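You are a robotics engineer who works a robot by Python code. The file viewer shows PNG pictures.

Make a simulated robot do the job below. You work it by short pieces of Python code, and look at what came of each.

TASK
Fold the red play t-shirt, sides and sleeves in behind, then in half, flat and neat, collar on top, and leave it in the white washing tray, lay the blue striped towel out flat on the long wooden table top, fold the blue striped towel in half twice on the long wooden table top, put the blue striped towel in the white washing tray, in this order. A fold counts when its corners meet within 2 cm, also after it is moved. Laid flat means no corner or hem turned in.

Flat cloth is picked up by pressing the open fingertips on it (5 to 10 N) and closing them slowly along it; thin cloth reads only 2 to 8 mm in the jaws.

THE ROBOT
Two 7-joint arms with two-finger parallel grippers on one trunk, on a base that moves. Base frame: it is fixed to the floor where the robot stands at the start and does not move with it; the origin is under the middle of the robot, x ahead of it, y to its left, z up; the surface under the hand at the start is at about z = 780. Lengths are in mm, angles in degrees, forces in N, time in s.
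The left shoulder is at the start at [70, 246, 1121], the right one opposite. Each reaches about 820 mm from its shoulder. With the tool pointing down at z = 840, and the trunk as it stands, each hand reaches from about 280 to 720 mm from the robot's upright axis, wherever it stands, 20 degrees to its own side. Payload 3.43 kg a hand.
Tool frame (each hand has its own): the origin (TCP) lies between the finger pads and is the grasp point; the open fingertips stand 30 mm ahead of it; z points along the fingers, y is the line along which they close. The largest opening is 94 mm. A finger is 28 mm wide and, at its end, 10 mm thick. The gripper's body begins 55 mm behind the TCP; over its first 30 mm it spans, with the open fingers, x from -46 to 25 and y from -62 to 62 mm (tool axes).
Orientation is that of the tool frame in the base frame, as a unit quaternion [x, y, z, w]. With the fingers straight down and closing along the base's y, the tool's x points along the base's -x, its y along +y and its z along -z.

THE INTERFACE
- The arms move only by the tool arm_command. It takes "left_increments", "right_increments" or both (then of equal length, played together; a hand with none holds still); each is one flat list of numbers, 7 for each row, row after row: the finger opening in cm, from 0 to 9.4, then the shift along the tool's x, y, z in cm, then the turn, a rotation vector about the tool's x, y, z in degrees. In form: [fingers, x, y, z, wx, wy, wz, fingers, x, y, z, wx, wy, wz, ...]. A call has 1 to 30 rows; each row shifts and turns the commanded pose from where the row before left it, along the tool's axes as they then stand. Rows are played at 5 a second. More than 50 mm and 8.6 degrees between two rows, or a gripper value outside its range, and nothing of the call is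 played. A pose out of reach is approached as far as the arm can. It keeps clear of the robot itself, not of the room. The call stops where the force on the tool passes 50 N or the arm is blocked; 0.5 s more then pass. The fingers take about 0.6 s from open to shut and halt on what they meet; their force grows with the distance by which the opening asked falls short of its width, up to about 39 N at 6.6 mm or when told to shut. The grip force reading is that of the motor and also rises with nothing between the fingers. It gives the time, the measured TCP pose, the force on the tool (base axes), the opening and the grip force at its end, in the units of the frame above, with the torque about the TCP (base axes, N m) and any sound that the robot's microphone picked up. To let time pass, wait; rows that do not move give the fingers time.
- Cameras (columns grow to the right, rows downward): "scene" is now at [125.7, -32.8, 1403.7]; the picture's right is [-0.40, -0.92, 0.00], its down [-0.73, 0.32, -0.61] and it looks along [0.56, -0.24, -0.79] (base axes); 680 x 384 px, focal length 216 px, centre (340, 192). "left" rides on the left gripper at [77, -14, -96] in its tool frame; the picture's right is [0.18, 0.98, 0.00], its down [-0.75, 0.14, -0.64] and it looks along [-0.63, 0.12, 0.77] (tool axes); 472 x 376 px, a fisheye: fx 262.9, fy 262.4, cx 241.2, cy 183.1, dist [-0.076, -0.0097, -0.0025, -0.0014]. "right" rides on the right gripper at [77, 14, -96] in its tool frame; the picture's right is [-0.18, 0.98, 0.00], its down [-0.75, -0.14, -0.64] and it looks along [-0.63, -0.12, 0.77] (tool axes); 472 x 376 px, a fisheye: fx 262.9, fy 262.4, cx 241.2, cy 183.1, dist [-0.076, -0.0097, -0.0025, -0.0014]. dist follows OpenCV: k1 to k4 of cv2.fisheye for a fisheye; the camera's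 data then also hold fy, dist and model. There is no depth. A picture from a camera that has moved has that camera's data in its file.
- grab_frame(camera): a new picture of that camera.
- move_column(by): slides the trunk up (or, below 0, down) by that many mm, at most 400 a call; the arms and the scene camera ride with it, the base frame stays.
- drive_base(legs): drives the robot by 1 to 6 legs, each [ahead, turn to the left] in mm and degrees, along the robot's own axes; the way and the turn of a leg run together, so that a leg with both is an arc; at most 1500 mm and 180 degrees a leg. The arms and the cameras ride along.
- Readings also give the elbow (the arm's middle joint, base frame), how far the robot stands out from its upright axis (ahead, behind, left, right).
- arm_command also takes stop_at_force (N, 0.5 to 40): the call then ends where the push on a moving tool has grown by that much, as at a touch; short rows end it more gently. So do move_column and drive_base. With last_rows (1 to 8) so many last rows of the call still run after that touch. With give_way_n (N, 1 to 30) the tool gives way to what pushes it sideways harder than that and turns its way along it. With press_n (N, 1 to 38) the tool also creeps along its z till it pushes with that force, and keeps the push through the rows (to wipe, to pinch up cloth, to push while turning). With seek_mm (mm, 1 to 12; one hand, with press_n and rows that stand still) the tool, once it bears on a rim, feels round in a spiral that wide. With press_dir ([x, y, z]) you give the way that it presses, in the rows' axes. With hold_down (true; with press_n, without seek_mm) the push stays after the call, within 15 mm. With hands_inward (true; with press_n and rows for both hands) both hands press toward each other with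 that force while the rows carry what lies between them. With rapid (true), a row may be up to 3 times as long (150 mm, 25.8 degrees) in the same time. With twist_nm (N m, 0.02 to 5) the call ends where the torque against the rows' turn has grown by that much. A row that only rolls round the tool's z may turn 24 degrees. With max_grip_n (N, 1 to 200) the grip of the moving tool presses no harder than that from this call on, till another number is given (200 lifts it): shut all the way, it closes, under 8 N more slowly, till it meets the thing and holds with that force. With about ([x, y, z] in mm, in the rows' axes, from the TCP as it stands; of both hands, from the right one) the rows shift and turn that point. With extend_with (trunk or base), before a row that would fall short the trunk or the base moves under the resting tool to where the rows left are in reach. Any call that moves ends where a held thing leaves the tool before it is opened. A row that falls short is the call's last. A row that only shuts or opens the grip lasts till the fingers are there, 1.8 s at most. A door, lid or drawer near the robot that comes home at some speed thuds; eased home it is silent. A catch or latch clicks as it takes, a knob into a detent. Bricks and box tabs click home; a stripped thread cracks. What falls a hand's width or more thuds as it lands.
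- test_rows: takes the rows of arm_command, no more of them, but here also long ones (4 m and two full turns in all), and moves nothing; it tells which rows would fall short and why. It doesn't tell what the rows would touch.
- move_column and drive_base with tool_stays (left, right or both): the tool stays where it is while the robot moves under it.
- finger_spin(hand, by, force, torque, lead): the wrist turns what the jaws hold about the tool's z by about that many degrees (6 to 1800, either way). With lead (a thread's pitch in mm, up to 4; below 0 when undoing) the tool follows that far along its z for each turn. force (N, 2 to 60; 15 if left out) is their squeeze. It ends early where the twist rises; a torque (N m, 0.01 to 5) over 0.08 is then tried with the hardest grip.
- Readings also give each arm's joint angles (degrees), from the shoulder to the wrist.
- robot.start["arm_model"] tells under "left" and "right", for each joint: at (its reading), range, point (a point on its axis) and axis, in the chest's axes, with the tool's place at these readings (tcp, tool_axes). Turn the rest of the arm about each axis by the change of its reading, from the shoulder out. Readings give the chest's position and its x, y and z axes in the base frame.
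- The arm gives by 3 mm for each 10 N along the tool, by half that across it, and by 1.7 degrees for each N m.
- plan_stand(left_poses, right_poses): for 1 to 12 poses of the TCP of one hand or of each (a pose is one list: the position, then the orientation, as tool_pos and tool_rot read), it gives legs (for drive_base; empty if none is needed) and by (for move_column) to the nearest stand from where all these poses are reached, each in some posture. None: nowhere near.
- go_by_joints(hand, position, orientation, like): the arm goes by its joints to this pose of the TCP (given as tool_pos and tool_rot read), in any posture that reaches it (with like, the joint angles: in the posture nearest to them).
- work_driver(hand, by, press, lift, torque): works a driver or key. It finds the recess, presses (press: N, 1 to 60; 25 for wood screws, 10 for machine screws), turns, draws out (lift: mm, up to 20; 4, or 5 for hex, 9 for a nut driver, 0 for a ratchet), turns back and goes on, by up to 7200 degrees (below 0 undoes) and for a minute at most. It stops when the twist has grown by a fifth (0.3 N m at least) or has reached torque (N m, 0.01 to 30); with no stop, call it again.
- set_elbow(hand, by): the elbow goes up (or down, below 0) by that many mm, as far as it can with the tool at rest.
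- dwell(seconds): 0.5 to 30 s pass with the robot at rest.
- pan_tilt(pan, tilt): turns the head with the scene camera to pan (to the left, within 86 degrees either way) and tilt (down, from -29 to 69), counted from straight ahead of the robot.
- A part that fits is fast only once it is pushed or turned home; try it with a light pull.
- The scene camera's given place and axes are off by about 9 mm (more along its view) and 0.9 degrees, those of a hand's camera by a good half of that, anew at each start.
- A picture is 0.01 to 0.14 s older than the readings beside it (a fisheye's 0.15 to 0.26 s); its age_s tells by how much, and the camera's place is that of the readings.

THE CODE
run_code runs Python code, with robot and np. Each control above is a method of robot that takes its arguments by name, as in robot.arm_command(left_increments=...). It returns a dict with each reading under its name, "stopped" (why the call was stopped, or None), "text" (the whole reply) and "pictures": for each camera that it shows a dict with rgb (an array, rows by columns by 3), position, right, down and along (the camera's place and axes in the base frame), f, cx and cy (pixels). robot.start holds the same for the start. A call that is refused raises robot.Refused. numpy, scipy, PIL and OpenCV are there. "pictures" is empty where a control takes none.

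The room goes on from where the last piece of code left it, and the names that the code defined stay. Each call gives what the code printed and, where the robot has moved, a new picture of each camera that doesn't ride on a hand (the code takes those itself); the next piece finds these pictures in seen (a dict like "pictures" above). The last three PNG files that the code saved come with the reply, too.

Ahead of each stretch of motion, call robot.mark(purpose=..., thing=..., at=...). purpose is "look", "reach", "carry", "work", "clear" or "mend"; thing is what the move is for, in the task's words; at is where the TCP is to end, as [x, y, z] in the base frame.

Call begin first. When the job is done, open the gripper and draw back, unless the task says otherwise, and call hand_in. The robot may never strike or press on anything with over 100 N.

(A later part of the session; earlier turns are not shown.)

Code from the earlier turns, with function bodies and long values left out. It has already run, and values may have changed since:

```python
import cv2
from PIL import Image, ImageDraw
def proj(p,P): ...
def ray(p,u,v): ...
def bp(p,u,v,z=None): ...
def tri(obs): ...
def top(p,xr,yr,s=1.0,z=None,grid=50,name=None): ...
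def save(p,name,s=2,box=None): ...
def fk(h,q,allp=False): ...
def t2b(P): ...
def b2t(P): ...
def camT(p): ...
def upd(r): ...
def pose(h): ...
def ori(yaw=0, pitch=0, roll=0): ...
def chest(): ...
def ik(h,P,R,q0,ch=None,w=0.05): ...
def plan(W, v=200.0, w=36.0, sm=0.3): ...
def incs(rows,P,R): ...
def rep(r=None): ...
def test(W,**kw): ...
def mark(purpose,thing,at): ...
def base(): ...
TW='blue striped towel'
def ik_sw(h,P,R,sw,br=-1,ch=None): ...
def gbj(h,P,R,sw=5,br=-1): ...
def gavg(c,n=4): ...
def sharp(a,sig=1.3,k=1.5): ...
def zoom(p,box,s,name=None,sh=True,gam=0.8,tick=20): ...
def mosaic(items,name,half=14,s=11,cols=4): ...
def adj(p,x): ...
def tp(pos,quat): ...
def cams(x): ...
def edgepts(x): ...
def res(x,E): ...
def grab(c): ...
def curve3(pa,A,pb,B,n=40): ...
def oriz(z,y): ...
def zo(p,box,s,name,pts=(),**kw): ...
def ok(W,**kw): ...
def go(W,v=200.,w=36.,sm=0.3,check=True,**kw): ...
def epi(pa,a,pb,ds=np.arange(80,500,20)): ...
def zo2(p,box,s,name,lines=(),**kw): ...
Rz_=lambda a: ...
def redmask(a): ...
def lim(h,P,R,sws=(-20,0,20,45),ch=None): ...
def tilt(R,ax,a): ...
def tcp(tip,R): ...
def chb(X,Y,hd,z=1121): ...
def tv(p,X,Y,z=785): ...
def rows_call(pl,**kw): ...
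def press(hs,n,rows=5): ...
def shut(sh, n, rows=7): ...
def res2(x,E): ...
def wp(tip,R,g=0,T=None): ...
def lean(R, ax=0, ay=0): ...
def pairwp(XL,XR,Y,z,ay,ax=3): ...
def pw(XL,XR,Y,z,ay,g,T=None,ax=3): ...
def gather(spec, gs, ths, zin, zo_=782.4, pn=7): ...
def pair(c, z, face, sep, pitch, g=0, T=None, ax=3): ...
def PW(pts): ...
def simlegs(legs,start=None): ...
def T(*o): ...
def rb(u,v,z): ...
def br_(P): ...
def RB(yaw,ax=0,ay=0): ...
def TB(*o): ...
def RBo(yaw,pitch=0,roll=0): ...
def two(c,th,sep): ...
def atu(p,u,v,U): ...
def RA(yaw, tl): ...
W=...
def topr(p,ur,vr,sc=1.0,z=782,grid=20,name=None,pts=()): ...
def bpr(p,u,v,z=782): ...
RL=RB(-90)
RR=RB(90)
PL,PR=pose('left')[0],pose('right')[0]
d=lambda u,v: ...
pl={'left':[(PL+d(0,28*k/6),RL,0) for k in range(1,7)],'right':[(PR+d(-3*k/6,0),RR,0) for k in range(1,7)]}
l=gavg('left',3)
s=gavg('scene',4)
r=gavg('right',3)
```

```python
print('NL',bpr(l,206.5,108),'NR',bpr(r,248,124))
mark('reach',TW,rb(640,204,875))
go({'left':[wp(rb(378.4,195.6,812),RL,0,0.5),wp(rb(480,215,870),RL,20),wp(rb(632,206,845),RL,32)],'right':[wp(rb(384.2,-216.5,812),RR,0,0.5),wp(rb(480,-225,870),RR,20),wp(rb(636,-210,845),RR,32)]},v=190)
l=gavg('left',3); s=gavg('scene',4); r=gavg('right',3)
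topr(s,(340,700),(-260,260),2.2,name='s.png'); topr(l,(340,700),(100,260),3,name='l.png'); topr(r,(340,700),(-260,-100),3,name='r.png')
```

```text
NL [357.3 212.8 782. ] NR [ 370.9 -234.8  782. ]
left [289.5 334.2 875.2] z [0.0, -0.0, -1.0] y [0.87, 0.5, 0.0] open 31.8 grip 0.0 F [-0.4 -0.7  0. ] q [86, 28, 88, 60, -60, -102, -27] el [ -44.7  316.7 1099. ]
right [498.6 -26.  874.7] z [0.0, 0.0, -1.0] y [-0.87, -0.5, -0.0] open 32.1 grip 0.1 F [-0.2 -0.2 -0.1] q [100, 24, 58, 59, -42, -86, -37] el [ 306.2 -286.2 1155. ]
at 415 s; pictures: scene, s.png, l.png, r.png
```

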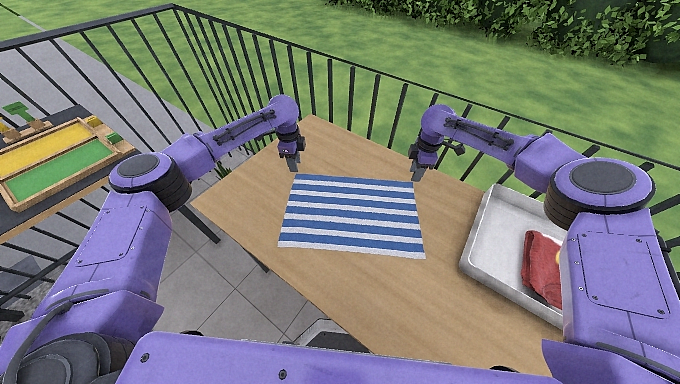

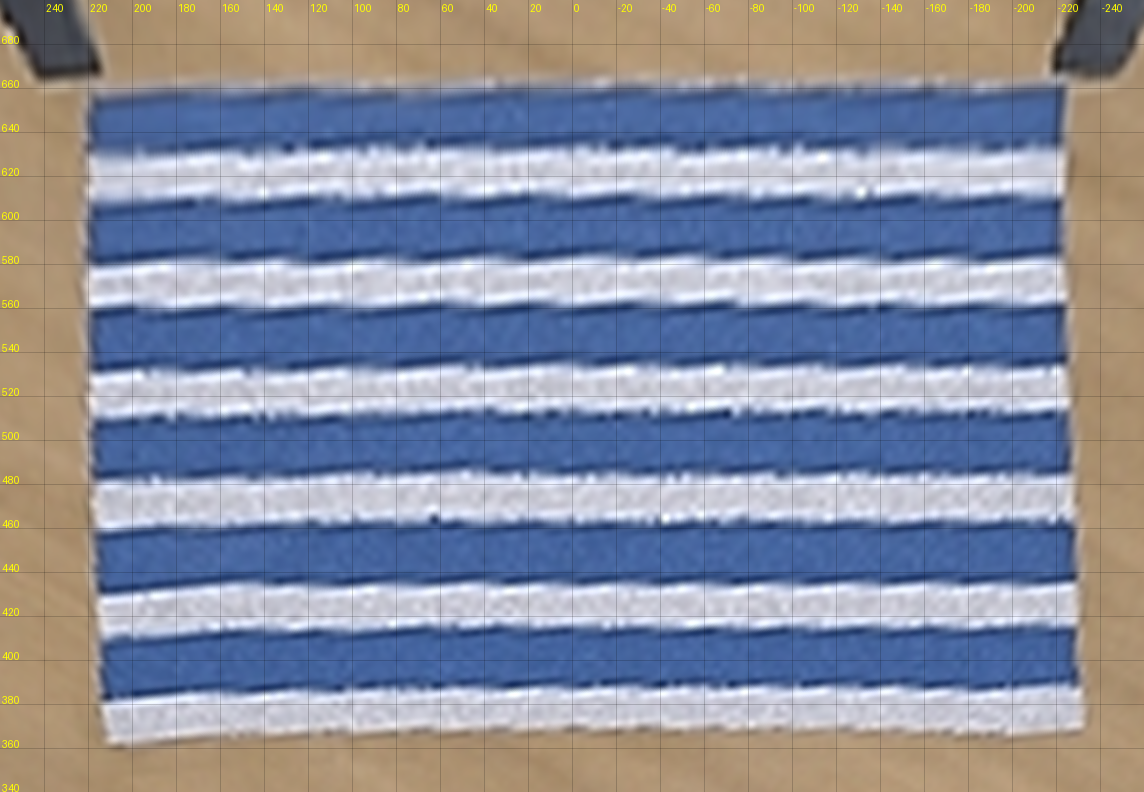

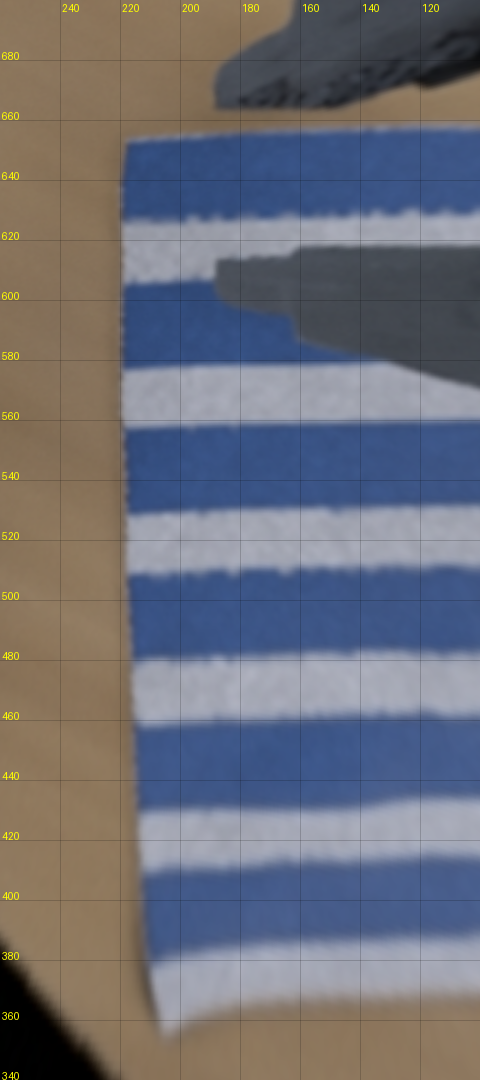

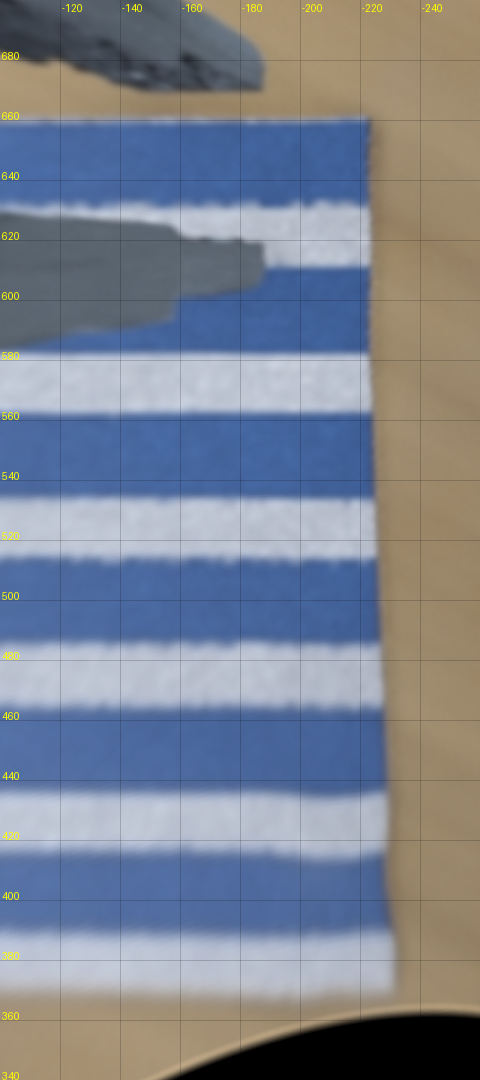

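```python
zoom(l,(10,60,130,160),6,'x.png',tick=10)
mark('reach',TW,rb(641.5,203,811))
go({'left':[wp(rb(641,203,805),RL,32),wp(rb(641.5,203,784),RL,32,0.5)],'right':[wp(rb(647,-207,805),RR,32),wp(rb(648,-207,784),RR,32,0.5)]},v=110,quiet=True)
press(['left','right'],6,7)
shut({'left':d(-14,0),'right':d(-14,0)},6)
print(br_(pose('left')[0]).round(1),br_(pose('right')[0]).round(1))
l=gavg('left',3); s=gavg('scene',3); r=gavg('right',3)
topr(s,(340,700),(-260,260),2.2,name='s.png'); Image.fromarray(np.hstack([np.array(zoom(l,(140,70,320,230),3.3)),np.array(zoom(r,(150,70,330,230),3.3))])).save('l.png')
```

```text
left [299.2 334.9 812.3] z [0.0, 0.0, -1.0] y [0.87, 0.49, 0.0] open 31.8 grip 0.1 F [0.6 0.9 6.7] q [80, 22, 87, 50, -65, -94, -34] el [ -26.9  297.2 1070. ]
right [508.9 -18.4 811.6] z [0.0, 0.0, -1.0] y [-0.87, -0.49, -0.0] open 31.8 grip 0.1 F [1.3 0.9 6.2] q [92, 18, 57, 47, -43, -81, -43] el [ 300.9 -256.4 1114. ]
left [287.5 328.  812.3] z [0.01, 0.0, -1.0] y [0.87, 0.49, 0.01] open 0.0 grip 0.6 F [1.1 0.7 6. ] q [80, 26, 86, 58, -65, -93, -31] el [ -41.6  310.3 1073. ]
right [497.3 -25.  811.7] z [0.0, 0.0, -1.0] y [-0.87, -0.49, -0.01] open 0.0 grip 2.1 F [2.  1.5 6.2] q [94, 21, 56, 55, -44, -78, -40] el [ 305.7 -271.6 1124. ]
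[627.4 203.  812.3] [ 634.8 -207.6  811.7]
at 420 s; pictures: scene, x.png, s.png, l.png
```

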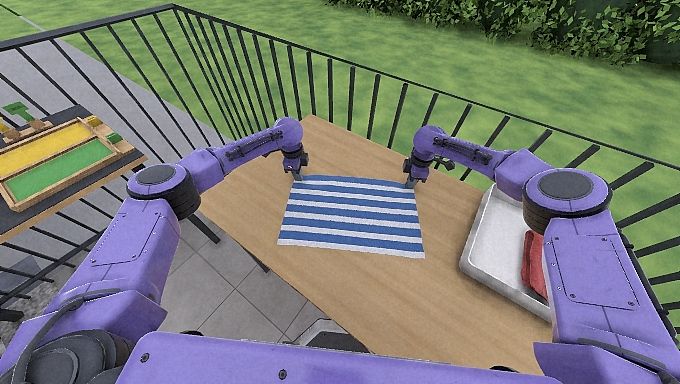

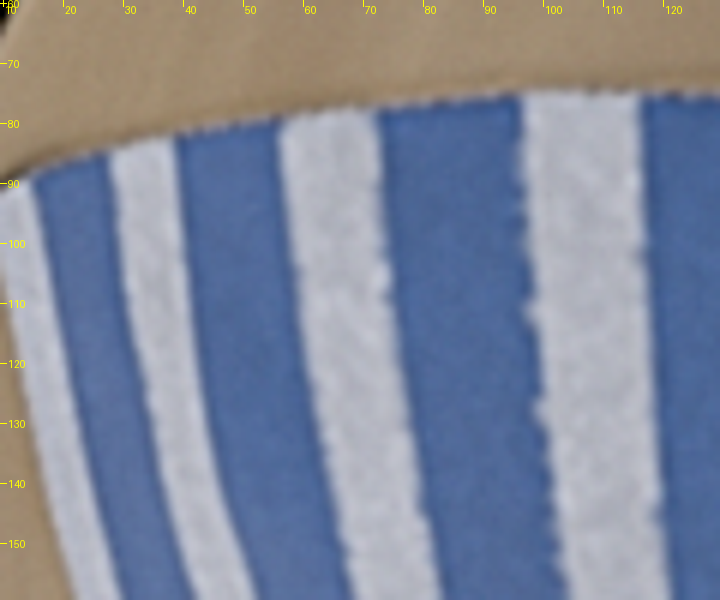

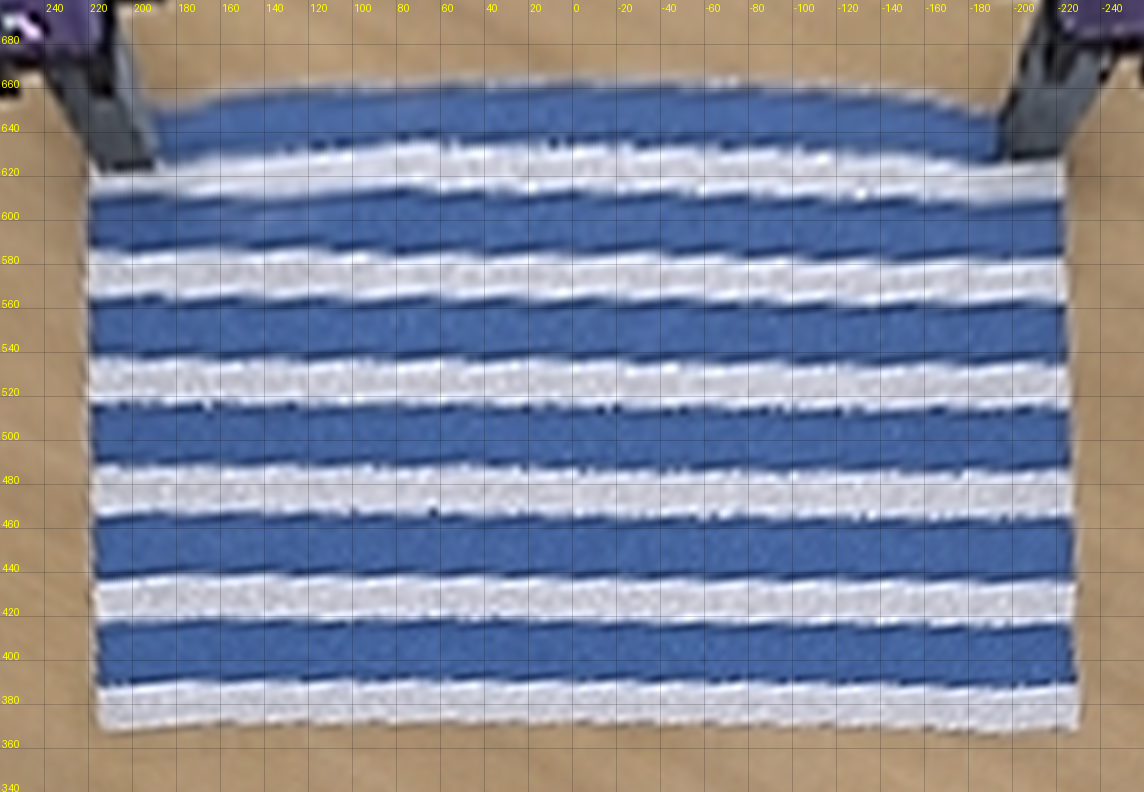

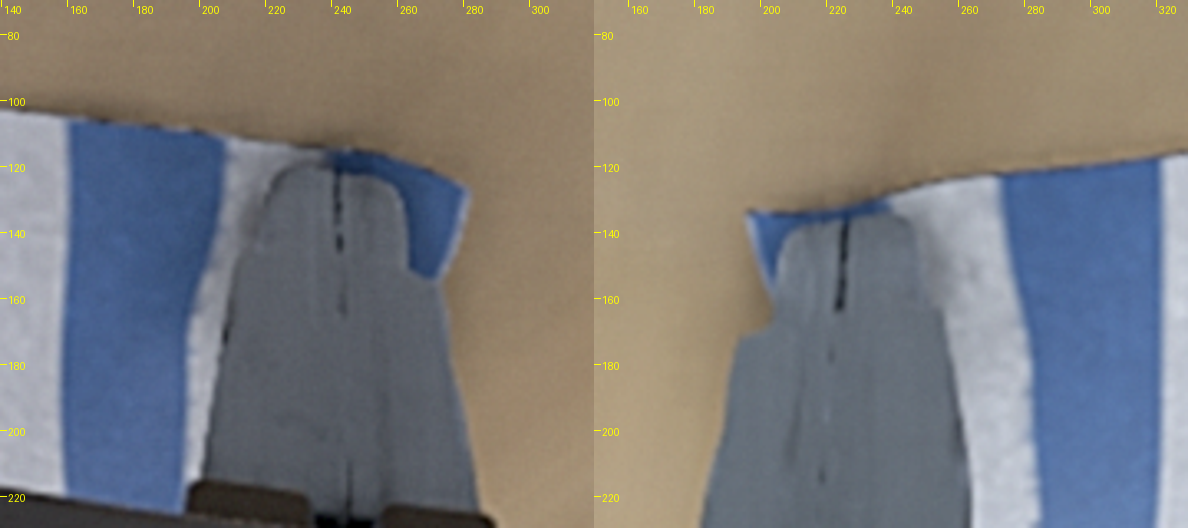

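```python
print(bpr(l,281,127),bpr(r,196,133))
RLt=RB(-90,-3,0); RRt=RB(90,-3,0)
mark('mend',TW,rb(639,203,822))
go({'left':[wp(rb(627.4,203,794),RL,0,0.4),wp(rb(638,203,794),RLt,42,0.7)],'right':[wp(rb(634.8,-207,794),RR,0,0.4),wp(rb(642,-207,794),RRt,42,0.7)]},v=80)
l=gavg('left',3); s=gavg('scene',3); r=gavg('right',3)
topr(s,(340,700),(-260,260),2.2,name='s.png')
Image.fromarray(np.hstack([np.array(topr(l,(570,690),(130,240),5,grid=10)),np.array(topr(r,(570,690),(-240,-130),5,grid=10))])).save('l.png')
```

```text
[649.3 216.4 782. ] [ 650.2 -226.1  782. ]
left [298.1 334.  820.3] z [-0.05, -0.03, -1.0] y [0.87, 0.5, -0.06] open 42.0 grip 0.0 F [-0.7 -0.5  0.1] q [81, 20, 86, 46, -60, -98, -34] el [ -18.2  289.5 1075. ]
right [503.9 -20.  821.4] z [-0.05, -0.03, -1.0] y [-0.87, -0.5, 0.06] open 42.0 grip 0.1 F [ 0.2 -0.7  0.3] q [92, 17, 57, 45, -38, -86, -42] el [ 299.1 -250.6 1117. ]
at 422 s; pictures: scene, s.png, l.png
```

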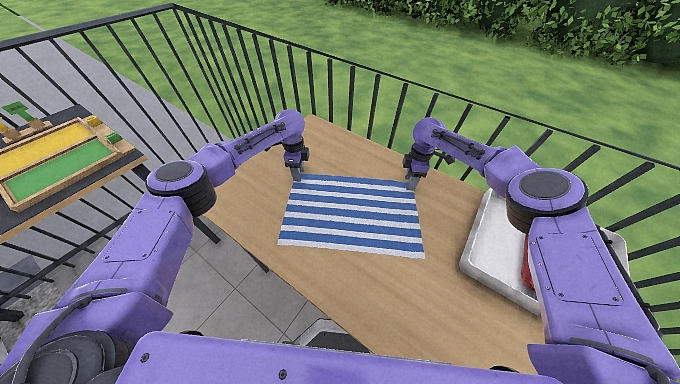

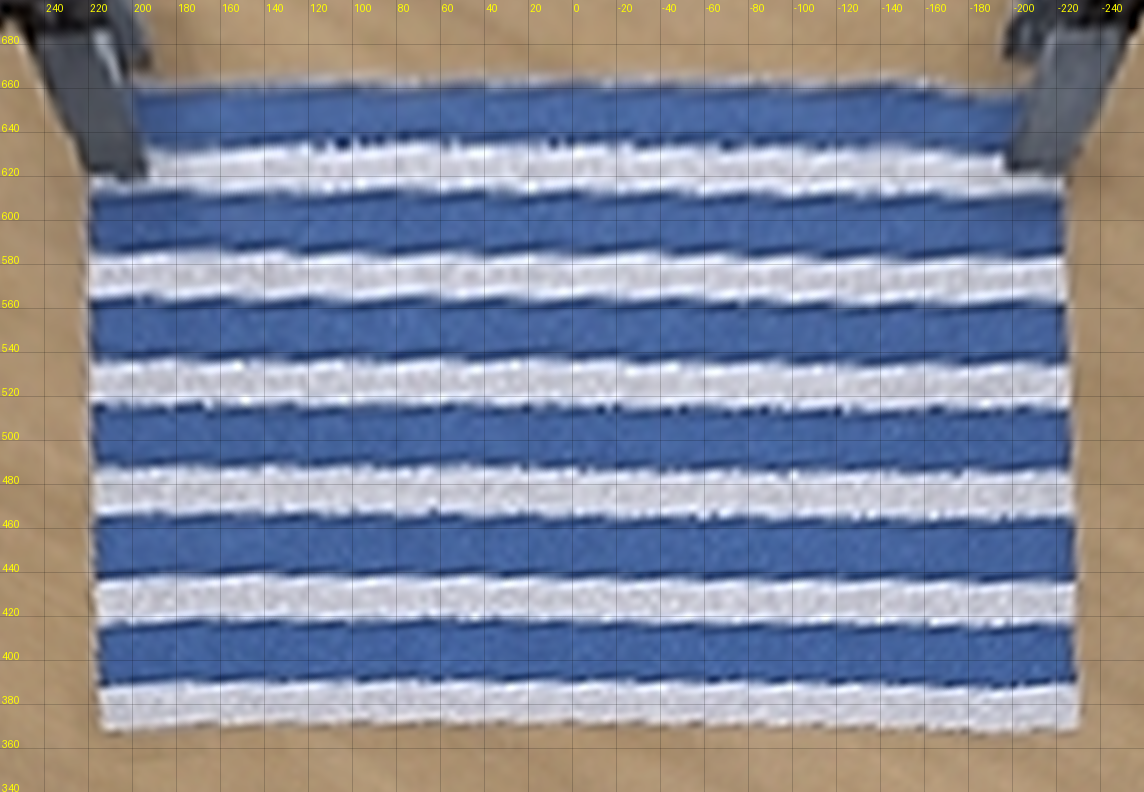

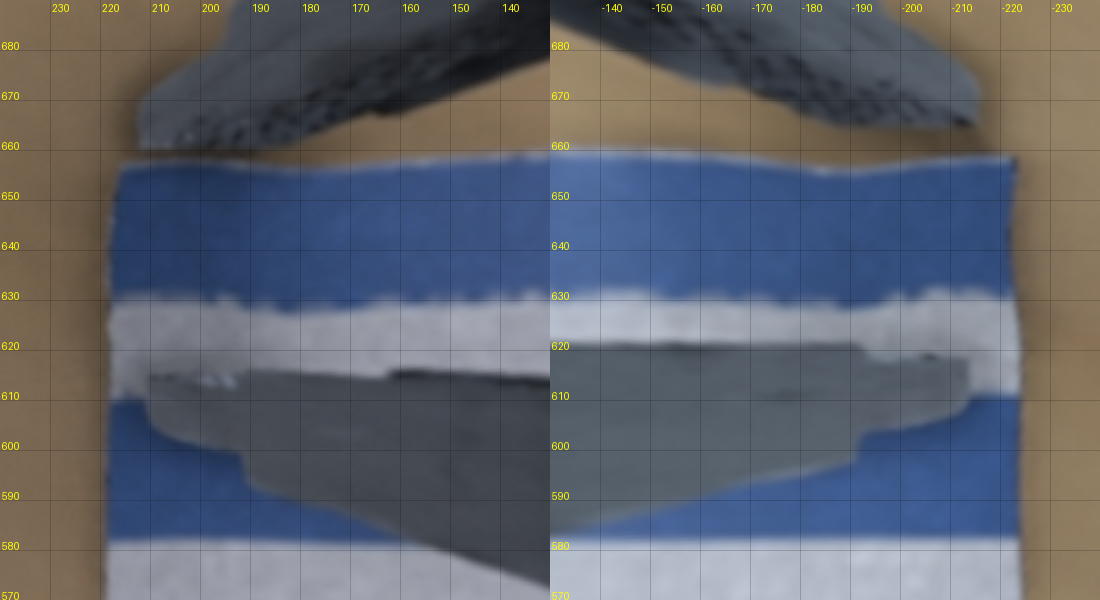

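```python
mark('mend',TW,rb(627.5,203,812))
go({'left':[wp(rb(627.5,202,790),RL,44,0.5),wp(rb(627.5,202,784.5),RL,44,0.3)],'right':[wp(rb(628.5,-206,790),RR,44,0.5),wp(rb(628.5,-206,784),RR,44,0.3)]},v=60,quiet=True)
press(['left','right'],8,6)
shut({'left':d(-20,0),'right':d(-20,0)},8,10)
print(br_(pose('left')[0]).round(1),br_(pose('right')[0]).round(1))
l=gavg('left',3); s=gavg('scene',3); r=gavg('right',3)
topr(s,(340,700),(-260,260),2.2,name='s.png'); Image.fromarray(np.hstack([np.array(zoom(l,(140,70,320,230),3.3)),np.array(zoom(r,(150,70,330,230),3.3))])).save('l.png')
```

```text
left [288.2 327.1 812.2] z [-0.0, 0.01, -1.0] y [0.87, 0.5, 0.0] open 42.0 grip 0.1 F [1.  1.2 8.2] q [81, 26, 84, 57, -64, -93, -31] el [ -37.5  307.4 1075. ]
right [491.2 -27.  811.6] z [0.0, 0.0, -1.0] y [-0.87, -0.5, -0.0] open 42.0 grip 0.0 F [1.9 0.1 8.8] q [95, 22, 54, 57, -44, -77, -40] el [ 305.7 -274.8 1129. ]
left [272.1 316.7 812.2] z [0.0, 0.0, -1.0] y [0.87, 0.5, 0.0] open 2.4 grip 9.8 F [2.8 0.4 8.6] q [82, 30, 82, 65, -64, -91, -27] el [ -54.8  321.9 1080. ]
right [473.5 -35.8 811.6] z [0.0, 0.01, -1.0] y [-0.87, -0.49, -0.01] open 2.4 grip 14.0 F [2.1 3.  8.3] q [98, 25, 52, 66, -47, -74, -37] el [ 308.3 -292.8 1142. ]
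[608.4 200.8 812.2] [ 608.7 -205.2  811.6]
at 428 s; pictures: scene, s.png, l.png
```

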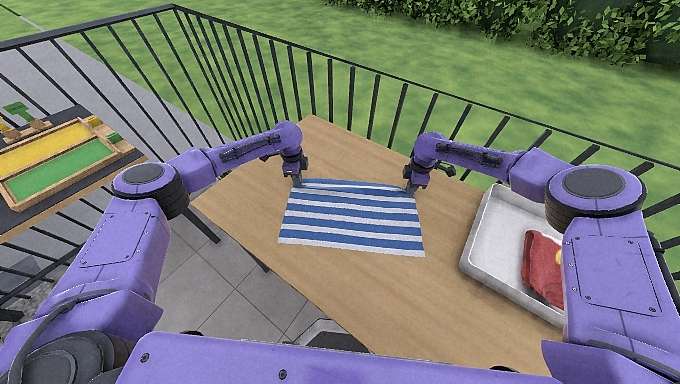

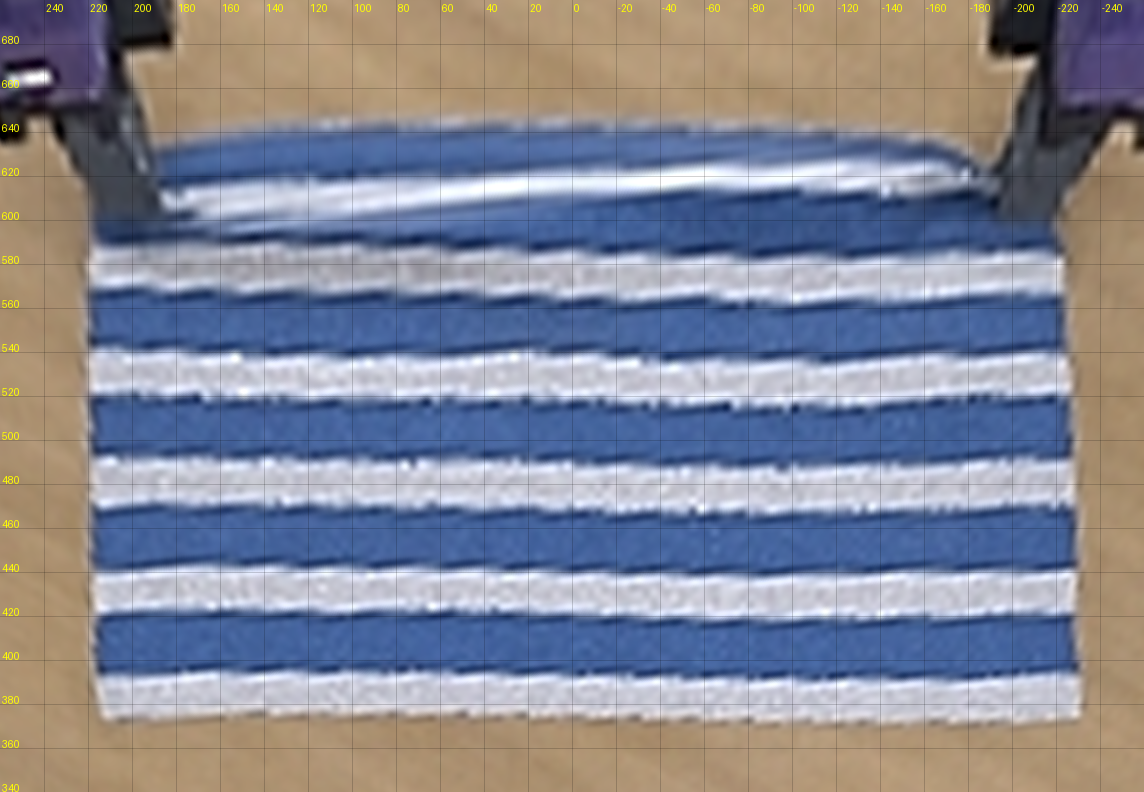

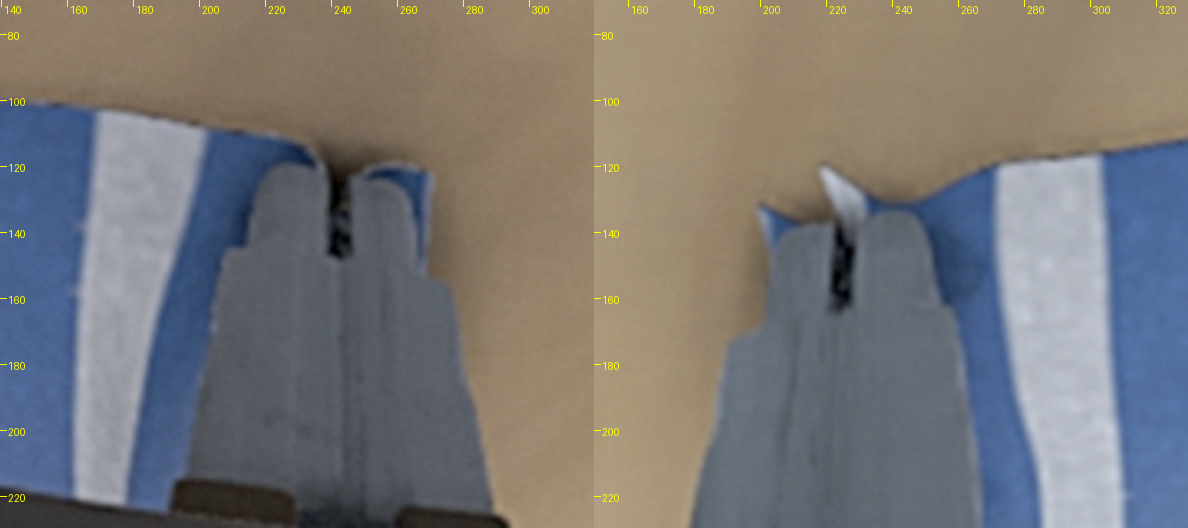

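```python
arc=[(597,803,201,-207,0),(560,840,201,-209,6),(517,861,200,-211,14),(476,851,199,-213,22),(443,820,198,-214,28),(427,795,197.5,-214.5,30)]
W={'left':[wp(rb(u,a,z),RB(-90,p),0) for u,z,a,b,p in arc],'right':[wp(rb(u,b,z),RB(90,p),0) for u,z,a,b,p in arc]}
mark('work',TW,W['left'][-1][0])
go(W,v=100)
print(br_(pose('left')[0]).round(1),br_(pose('right')[0]).round(1))
l=gavg('left',3); s=gavg('scene',3); r=gavg('right',3)
topr(s,(320,600),(-260,260),2.2,name='s.png'); Image.fromarray(np.hstack([np.array(zoom(l,(120,50,380,230),2.5)),np.array(zoom(r,(90,50,350,230),2.5))])).save('l.png')
```

```text
left [102.2 215.9 818.1] z [0.43, 0.24, -0.87] y [0.76, 0.43, 0.49] open 2.4 grip 9.3 F [ 0.9 -0.9  2.1] q [81, 65, 70, 136, -121, -81, 18] el [-221.4  376.8 1088. ]
right [ 306.1 -141.1  819.6] z [0.42, 0.25, -0.87] y [-0.76, -0.43, -0.49] open 2.4 grip 13.8 F [ 0.1  2.  -0.3] q [118, 55, 32, 137, -124, -64, 26] el [ 282.2 -454.4 1182. ]
[410.9 197.4 818.1] [ 411.1 -213.8  819.6]
at 432 s; pictures: scene, s.png, l.png
```

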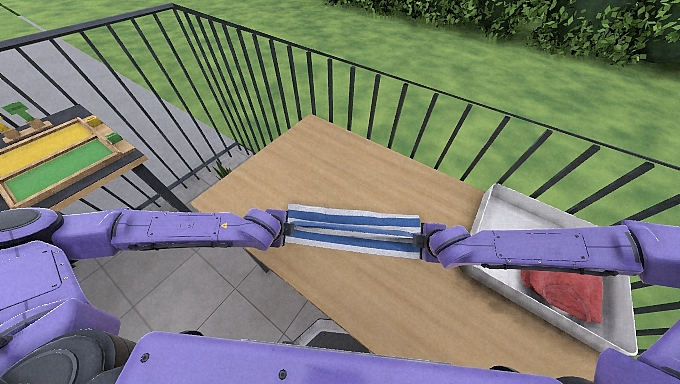

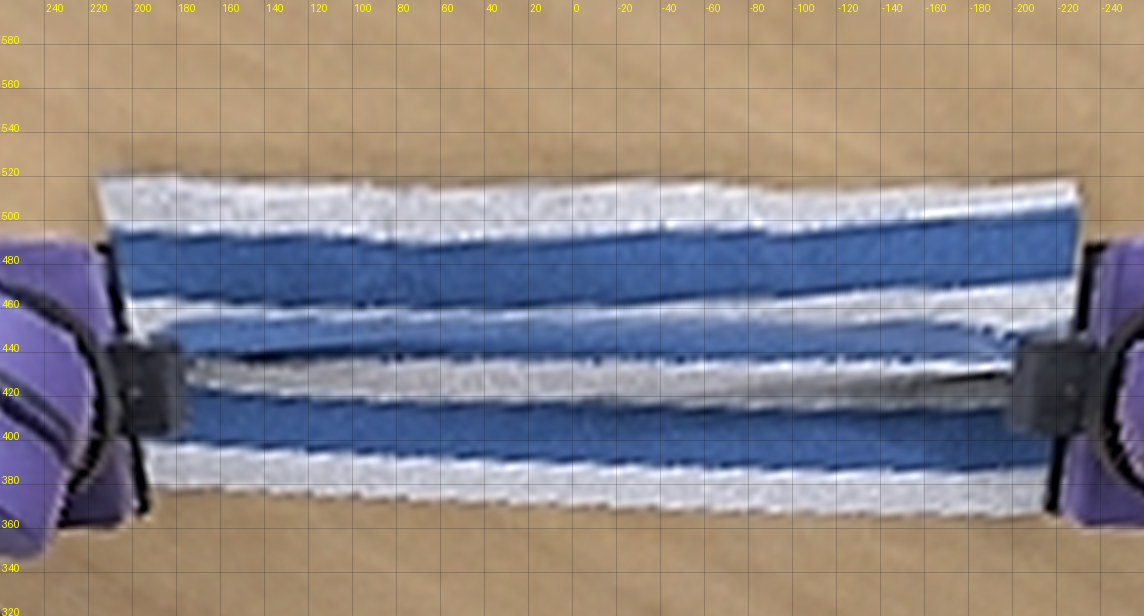

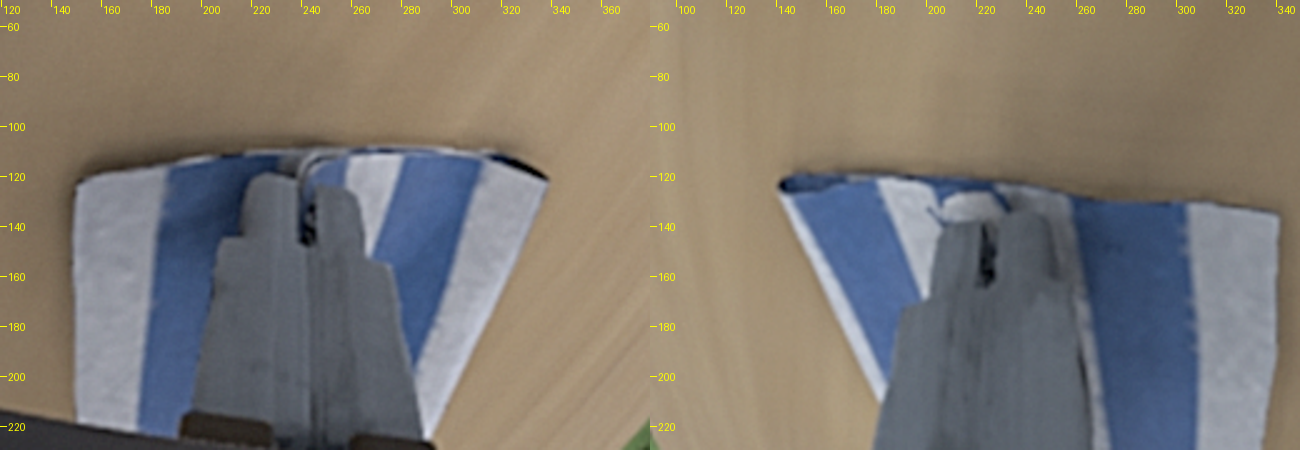

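```python
print('near corners',bpr(l,150,122),bpr(r,341,135))
W={'left':[wp(rb(432,198,795),RB(-90,28),0,0.4),wp(rb(428,198,795),RB(-90,12),30,0.5),wp(rb(426,198,794),RB(-90,4),54,0.4)],
   'right':[wp(rb(422,-215,794),RB(90,28),0,0.4),wp(rb(418,-215,794),RB(90,12),30,0.5),wp(rb(416,-215,793),RB(90,4),54,0.4)]}
mark('clear',TW,W['left'][-1][0])
go(W,v=80,w=30)
l=gavg('left',3); s=gavg('scene',3); r=gavg('right',3)
topr(s,(320,600),(-260,260),2.2,name='s.png'); Image.fromarray(np.hstack([np.array(zoom(l,(120,50,380,230),2.5)),np.array(zoom(r,(90,50,350,230),2.5))])).save('l.png')
```

```text
near corners [377.1 210.3 782. ] [ 365.6 -229.5  782. ]
left [113.2 223.7 822.9] z [0.06, 0.04, -1.0] y [0.86, 0.5, 0.07] open 54.0 grip 0.0 F [-0.5  0.2  0.2] q [88, 57, 74, 120, -79, -87, 1] el [-179.   375.7 1105. ]
right [ 310.5 -142.2  821.9] z [0.07, 0.04, -1.0] y [-0.87, -0.49, -0.08] open 53.7 grip 0.1 F [ 0.1 -0.4  0.1] q [122, 48, 35, 123, -76, -61, -6] el [ 287.1 -420.3 1209. ]
at 434 s; pictures: scene, s.png, l.png
```

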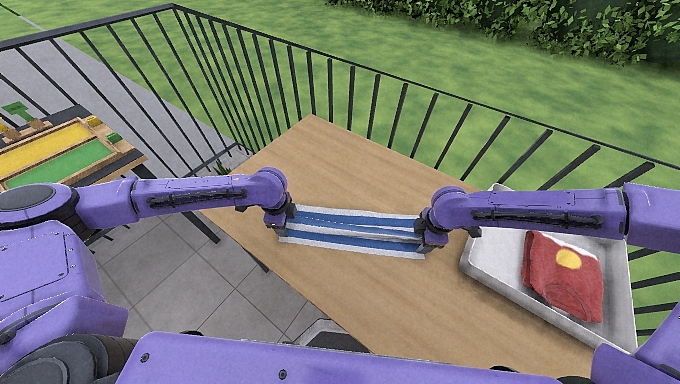

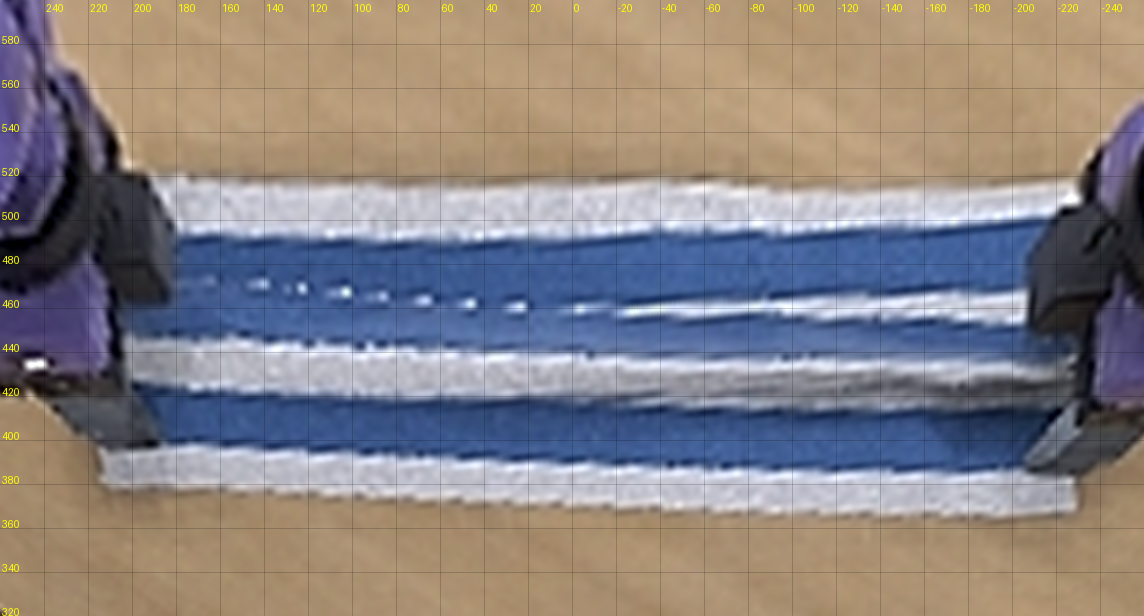

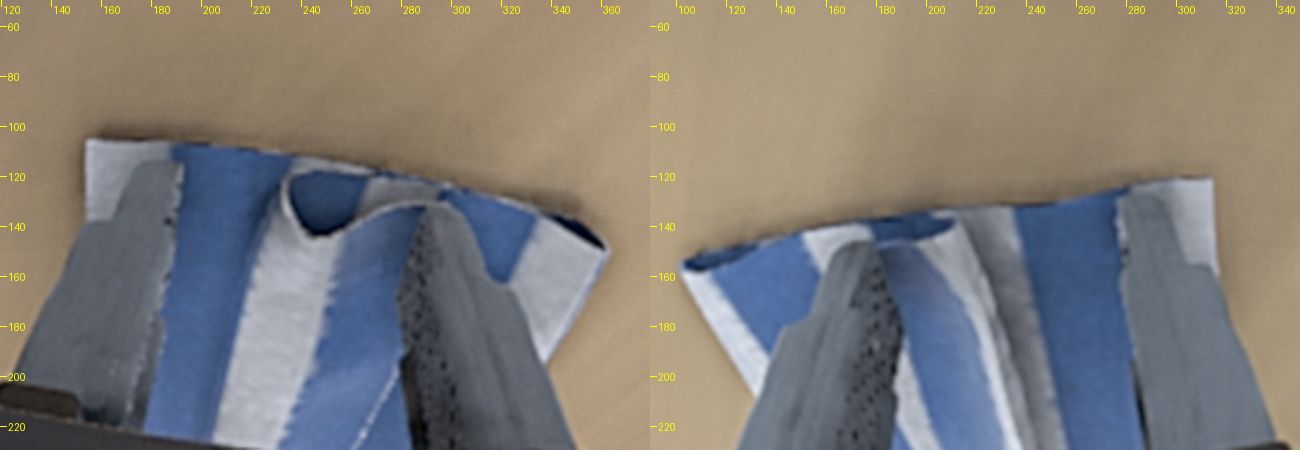

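```python
RL=RB(-90); RR=RB(90)
W={'left':[wp(rb(424,198,789.5),RB(-90,1),52,0.3),wp(rb(385,200,788.5),RL,46,0.6),wp(rb(345,202,788.5),RL,40,0.6),wp(rb(338,203,812),RL,40,0.4)],
   'right':[wp(rb(415,-215,788.5),RB(90,1),52,0.3),wp(rb(375,-217,787.8),RR,46,0.6),wp(rb(335,-219,787.8),RR,40,0.6),wp(rb(328,-220,812),RR,40,0.4)]}
mark('work',TW,W['left'][-1][0])
go(W,v=70,w=30)
l=gavg('left',3); s=gavg('scene',3); r=gavg('right',3)
topr(s,(320,600),(-260,260),2.2,name='s.png'); Image.fromarray(np.hstack([np.array(zoom(l,(180,50,440,230),2.5)),np.array(zoom(r,(30,50,290,230),2.5))])).save('l.png')
```

```text
left [ 35.7 184.9 841.7] z [-0.0, -0.0, -1.0] y [0.87, 0.5, -0.0] open 39.9 grip 0.0 F [ 0.1 -0.1 -0.4] q [90, 66, 71, 136, -76, -92, 9] el [-226.1  378.5 1112. ]
right [ 236.5 -186.8  841.6] z [0.0, -0.0, -1.0] y [-0.87, -0.49, -0.0] open 39.9 grip 0.2 F [ 0.1 -0.1 -0.3] q [132, 54, 27, 139, -76, -66, 1] el [ 266.6 -461.5 1221. ]
at 436 s; pictures: scene, s.png, l.png
```

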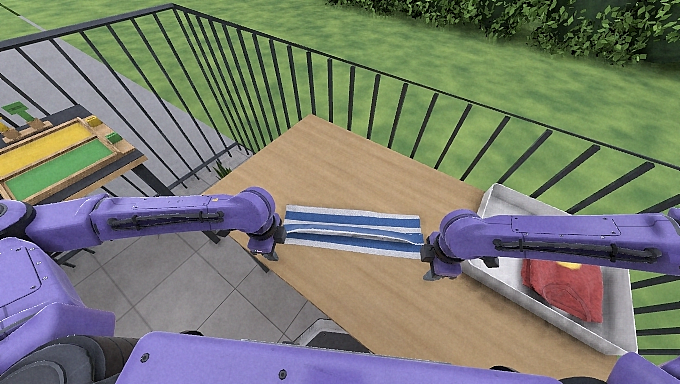

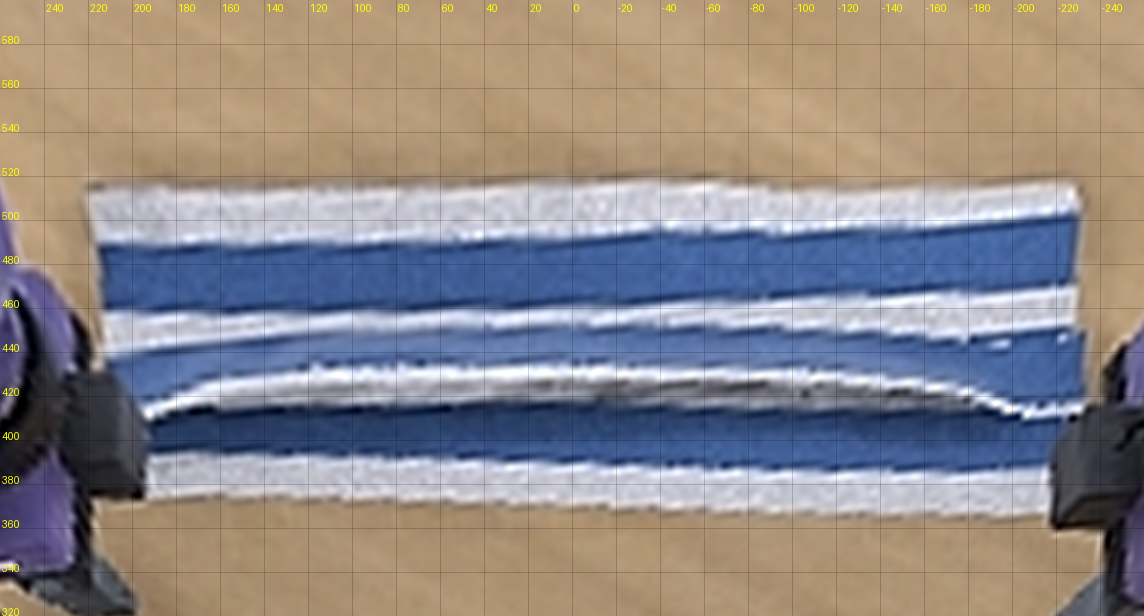

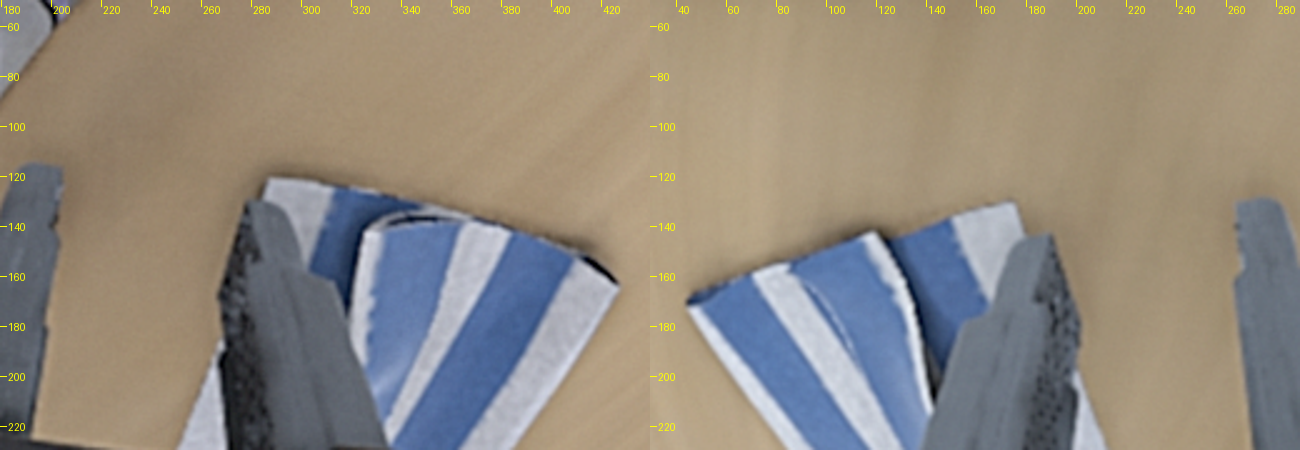

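```python
for z in (784,788,792): print(z,'L edge',bpr(l,363,138,z),bpr(l,355,180,z),'tip',bpr(l,325,141,z),'R edge',bpr(r,87,158,z),bpr(r,106,190,z),'tip',bpr(r,121,142,z))
l=gavg('left',8); r=gavg('right',8); s=gavg('scene',6)
zoom(l,(275,105,440,235),7,'l.png',tick=10); zoom(r,(35,110,200,240),7,'r.png',tick=10); zoom(s,(275,195,435,270),7,'s.png',tick=10)
```

```text
784 L edge [431.  211.3 784. ] [443.1 172.  784. ] tip [401.5 200.8 784. ] R edge [ 447.1 -224.3  784. ] [ 445.3 -189.4  784. ] tip [ 408.4 -229.8  784. ]
788 L edge [428.2 213.  788. ] [440.  174.7 788. ] tip [399.5 202.8 788. ] R edge [ 443.5 -226.3  788. ] [ 441.8 -192.3  788. ] tip [ 405.8 -231.6  788. ]
792 L edge [425.5 214.8 792. ] [437.  177.5 792. ] tip [397.5 204.8 792. ] R edge [ 439.9 -228.2  792. ] [ 438.2 -195.1  792. ] tip [ 403.2 -233.4  792. ]
at 436 s; pictures: l.png, r.png, s.png
```

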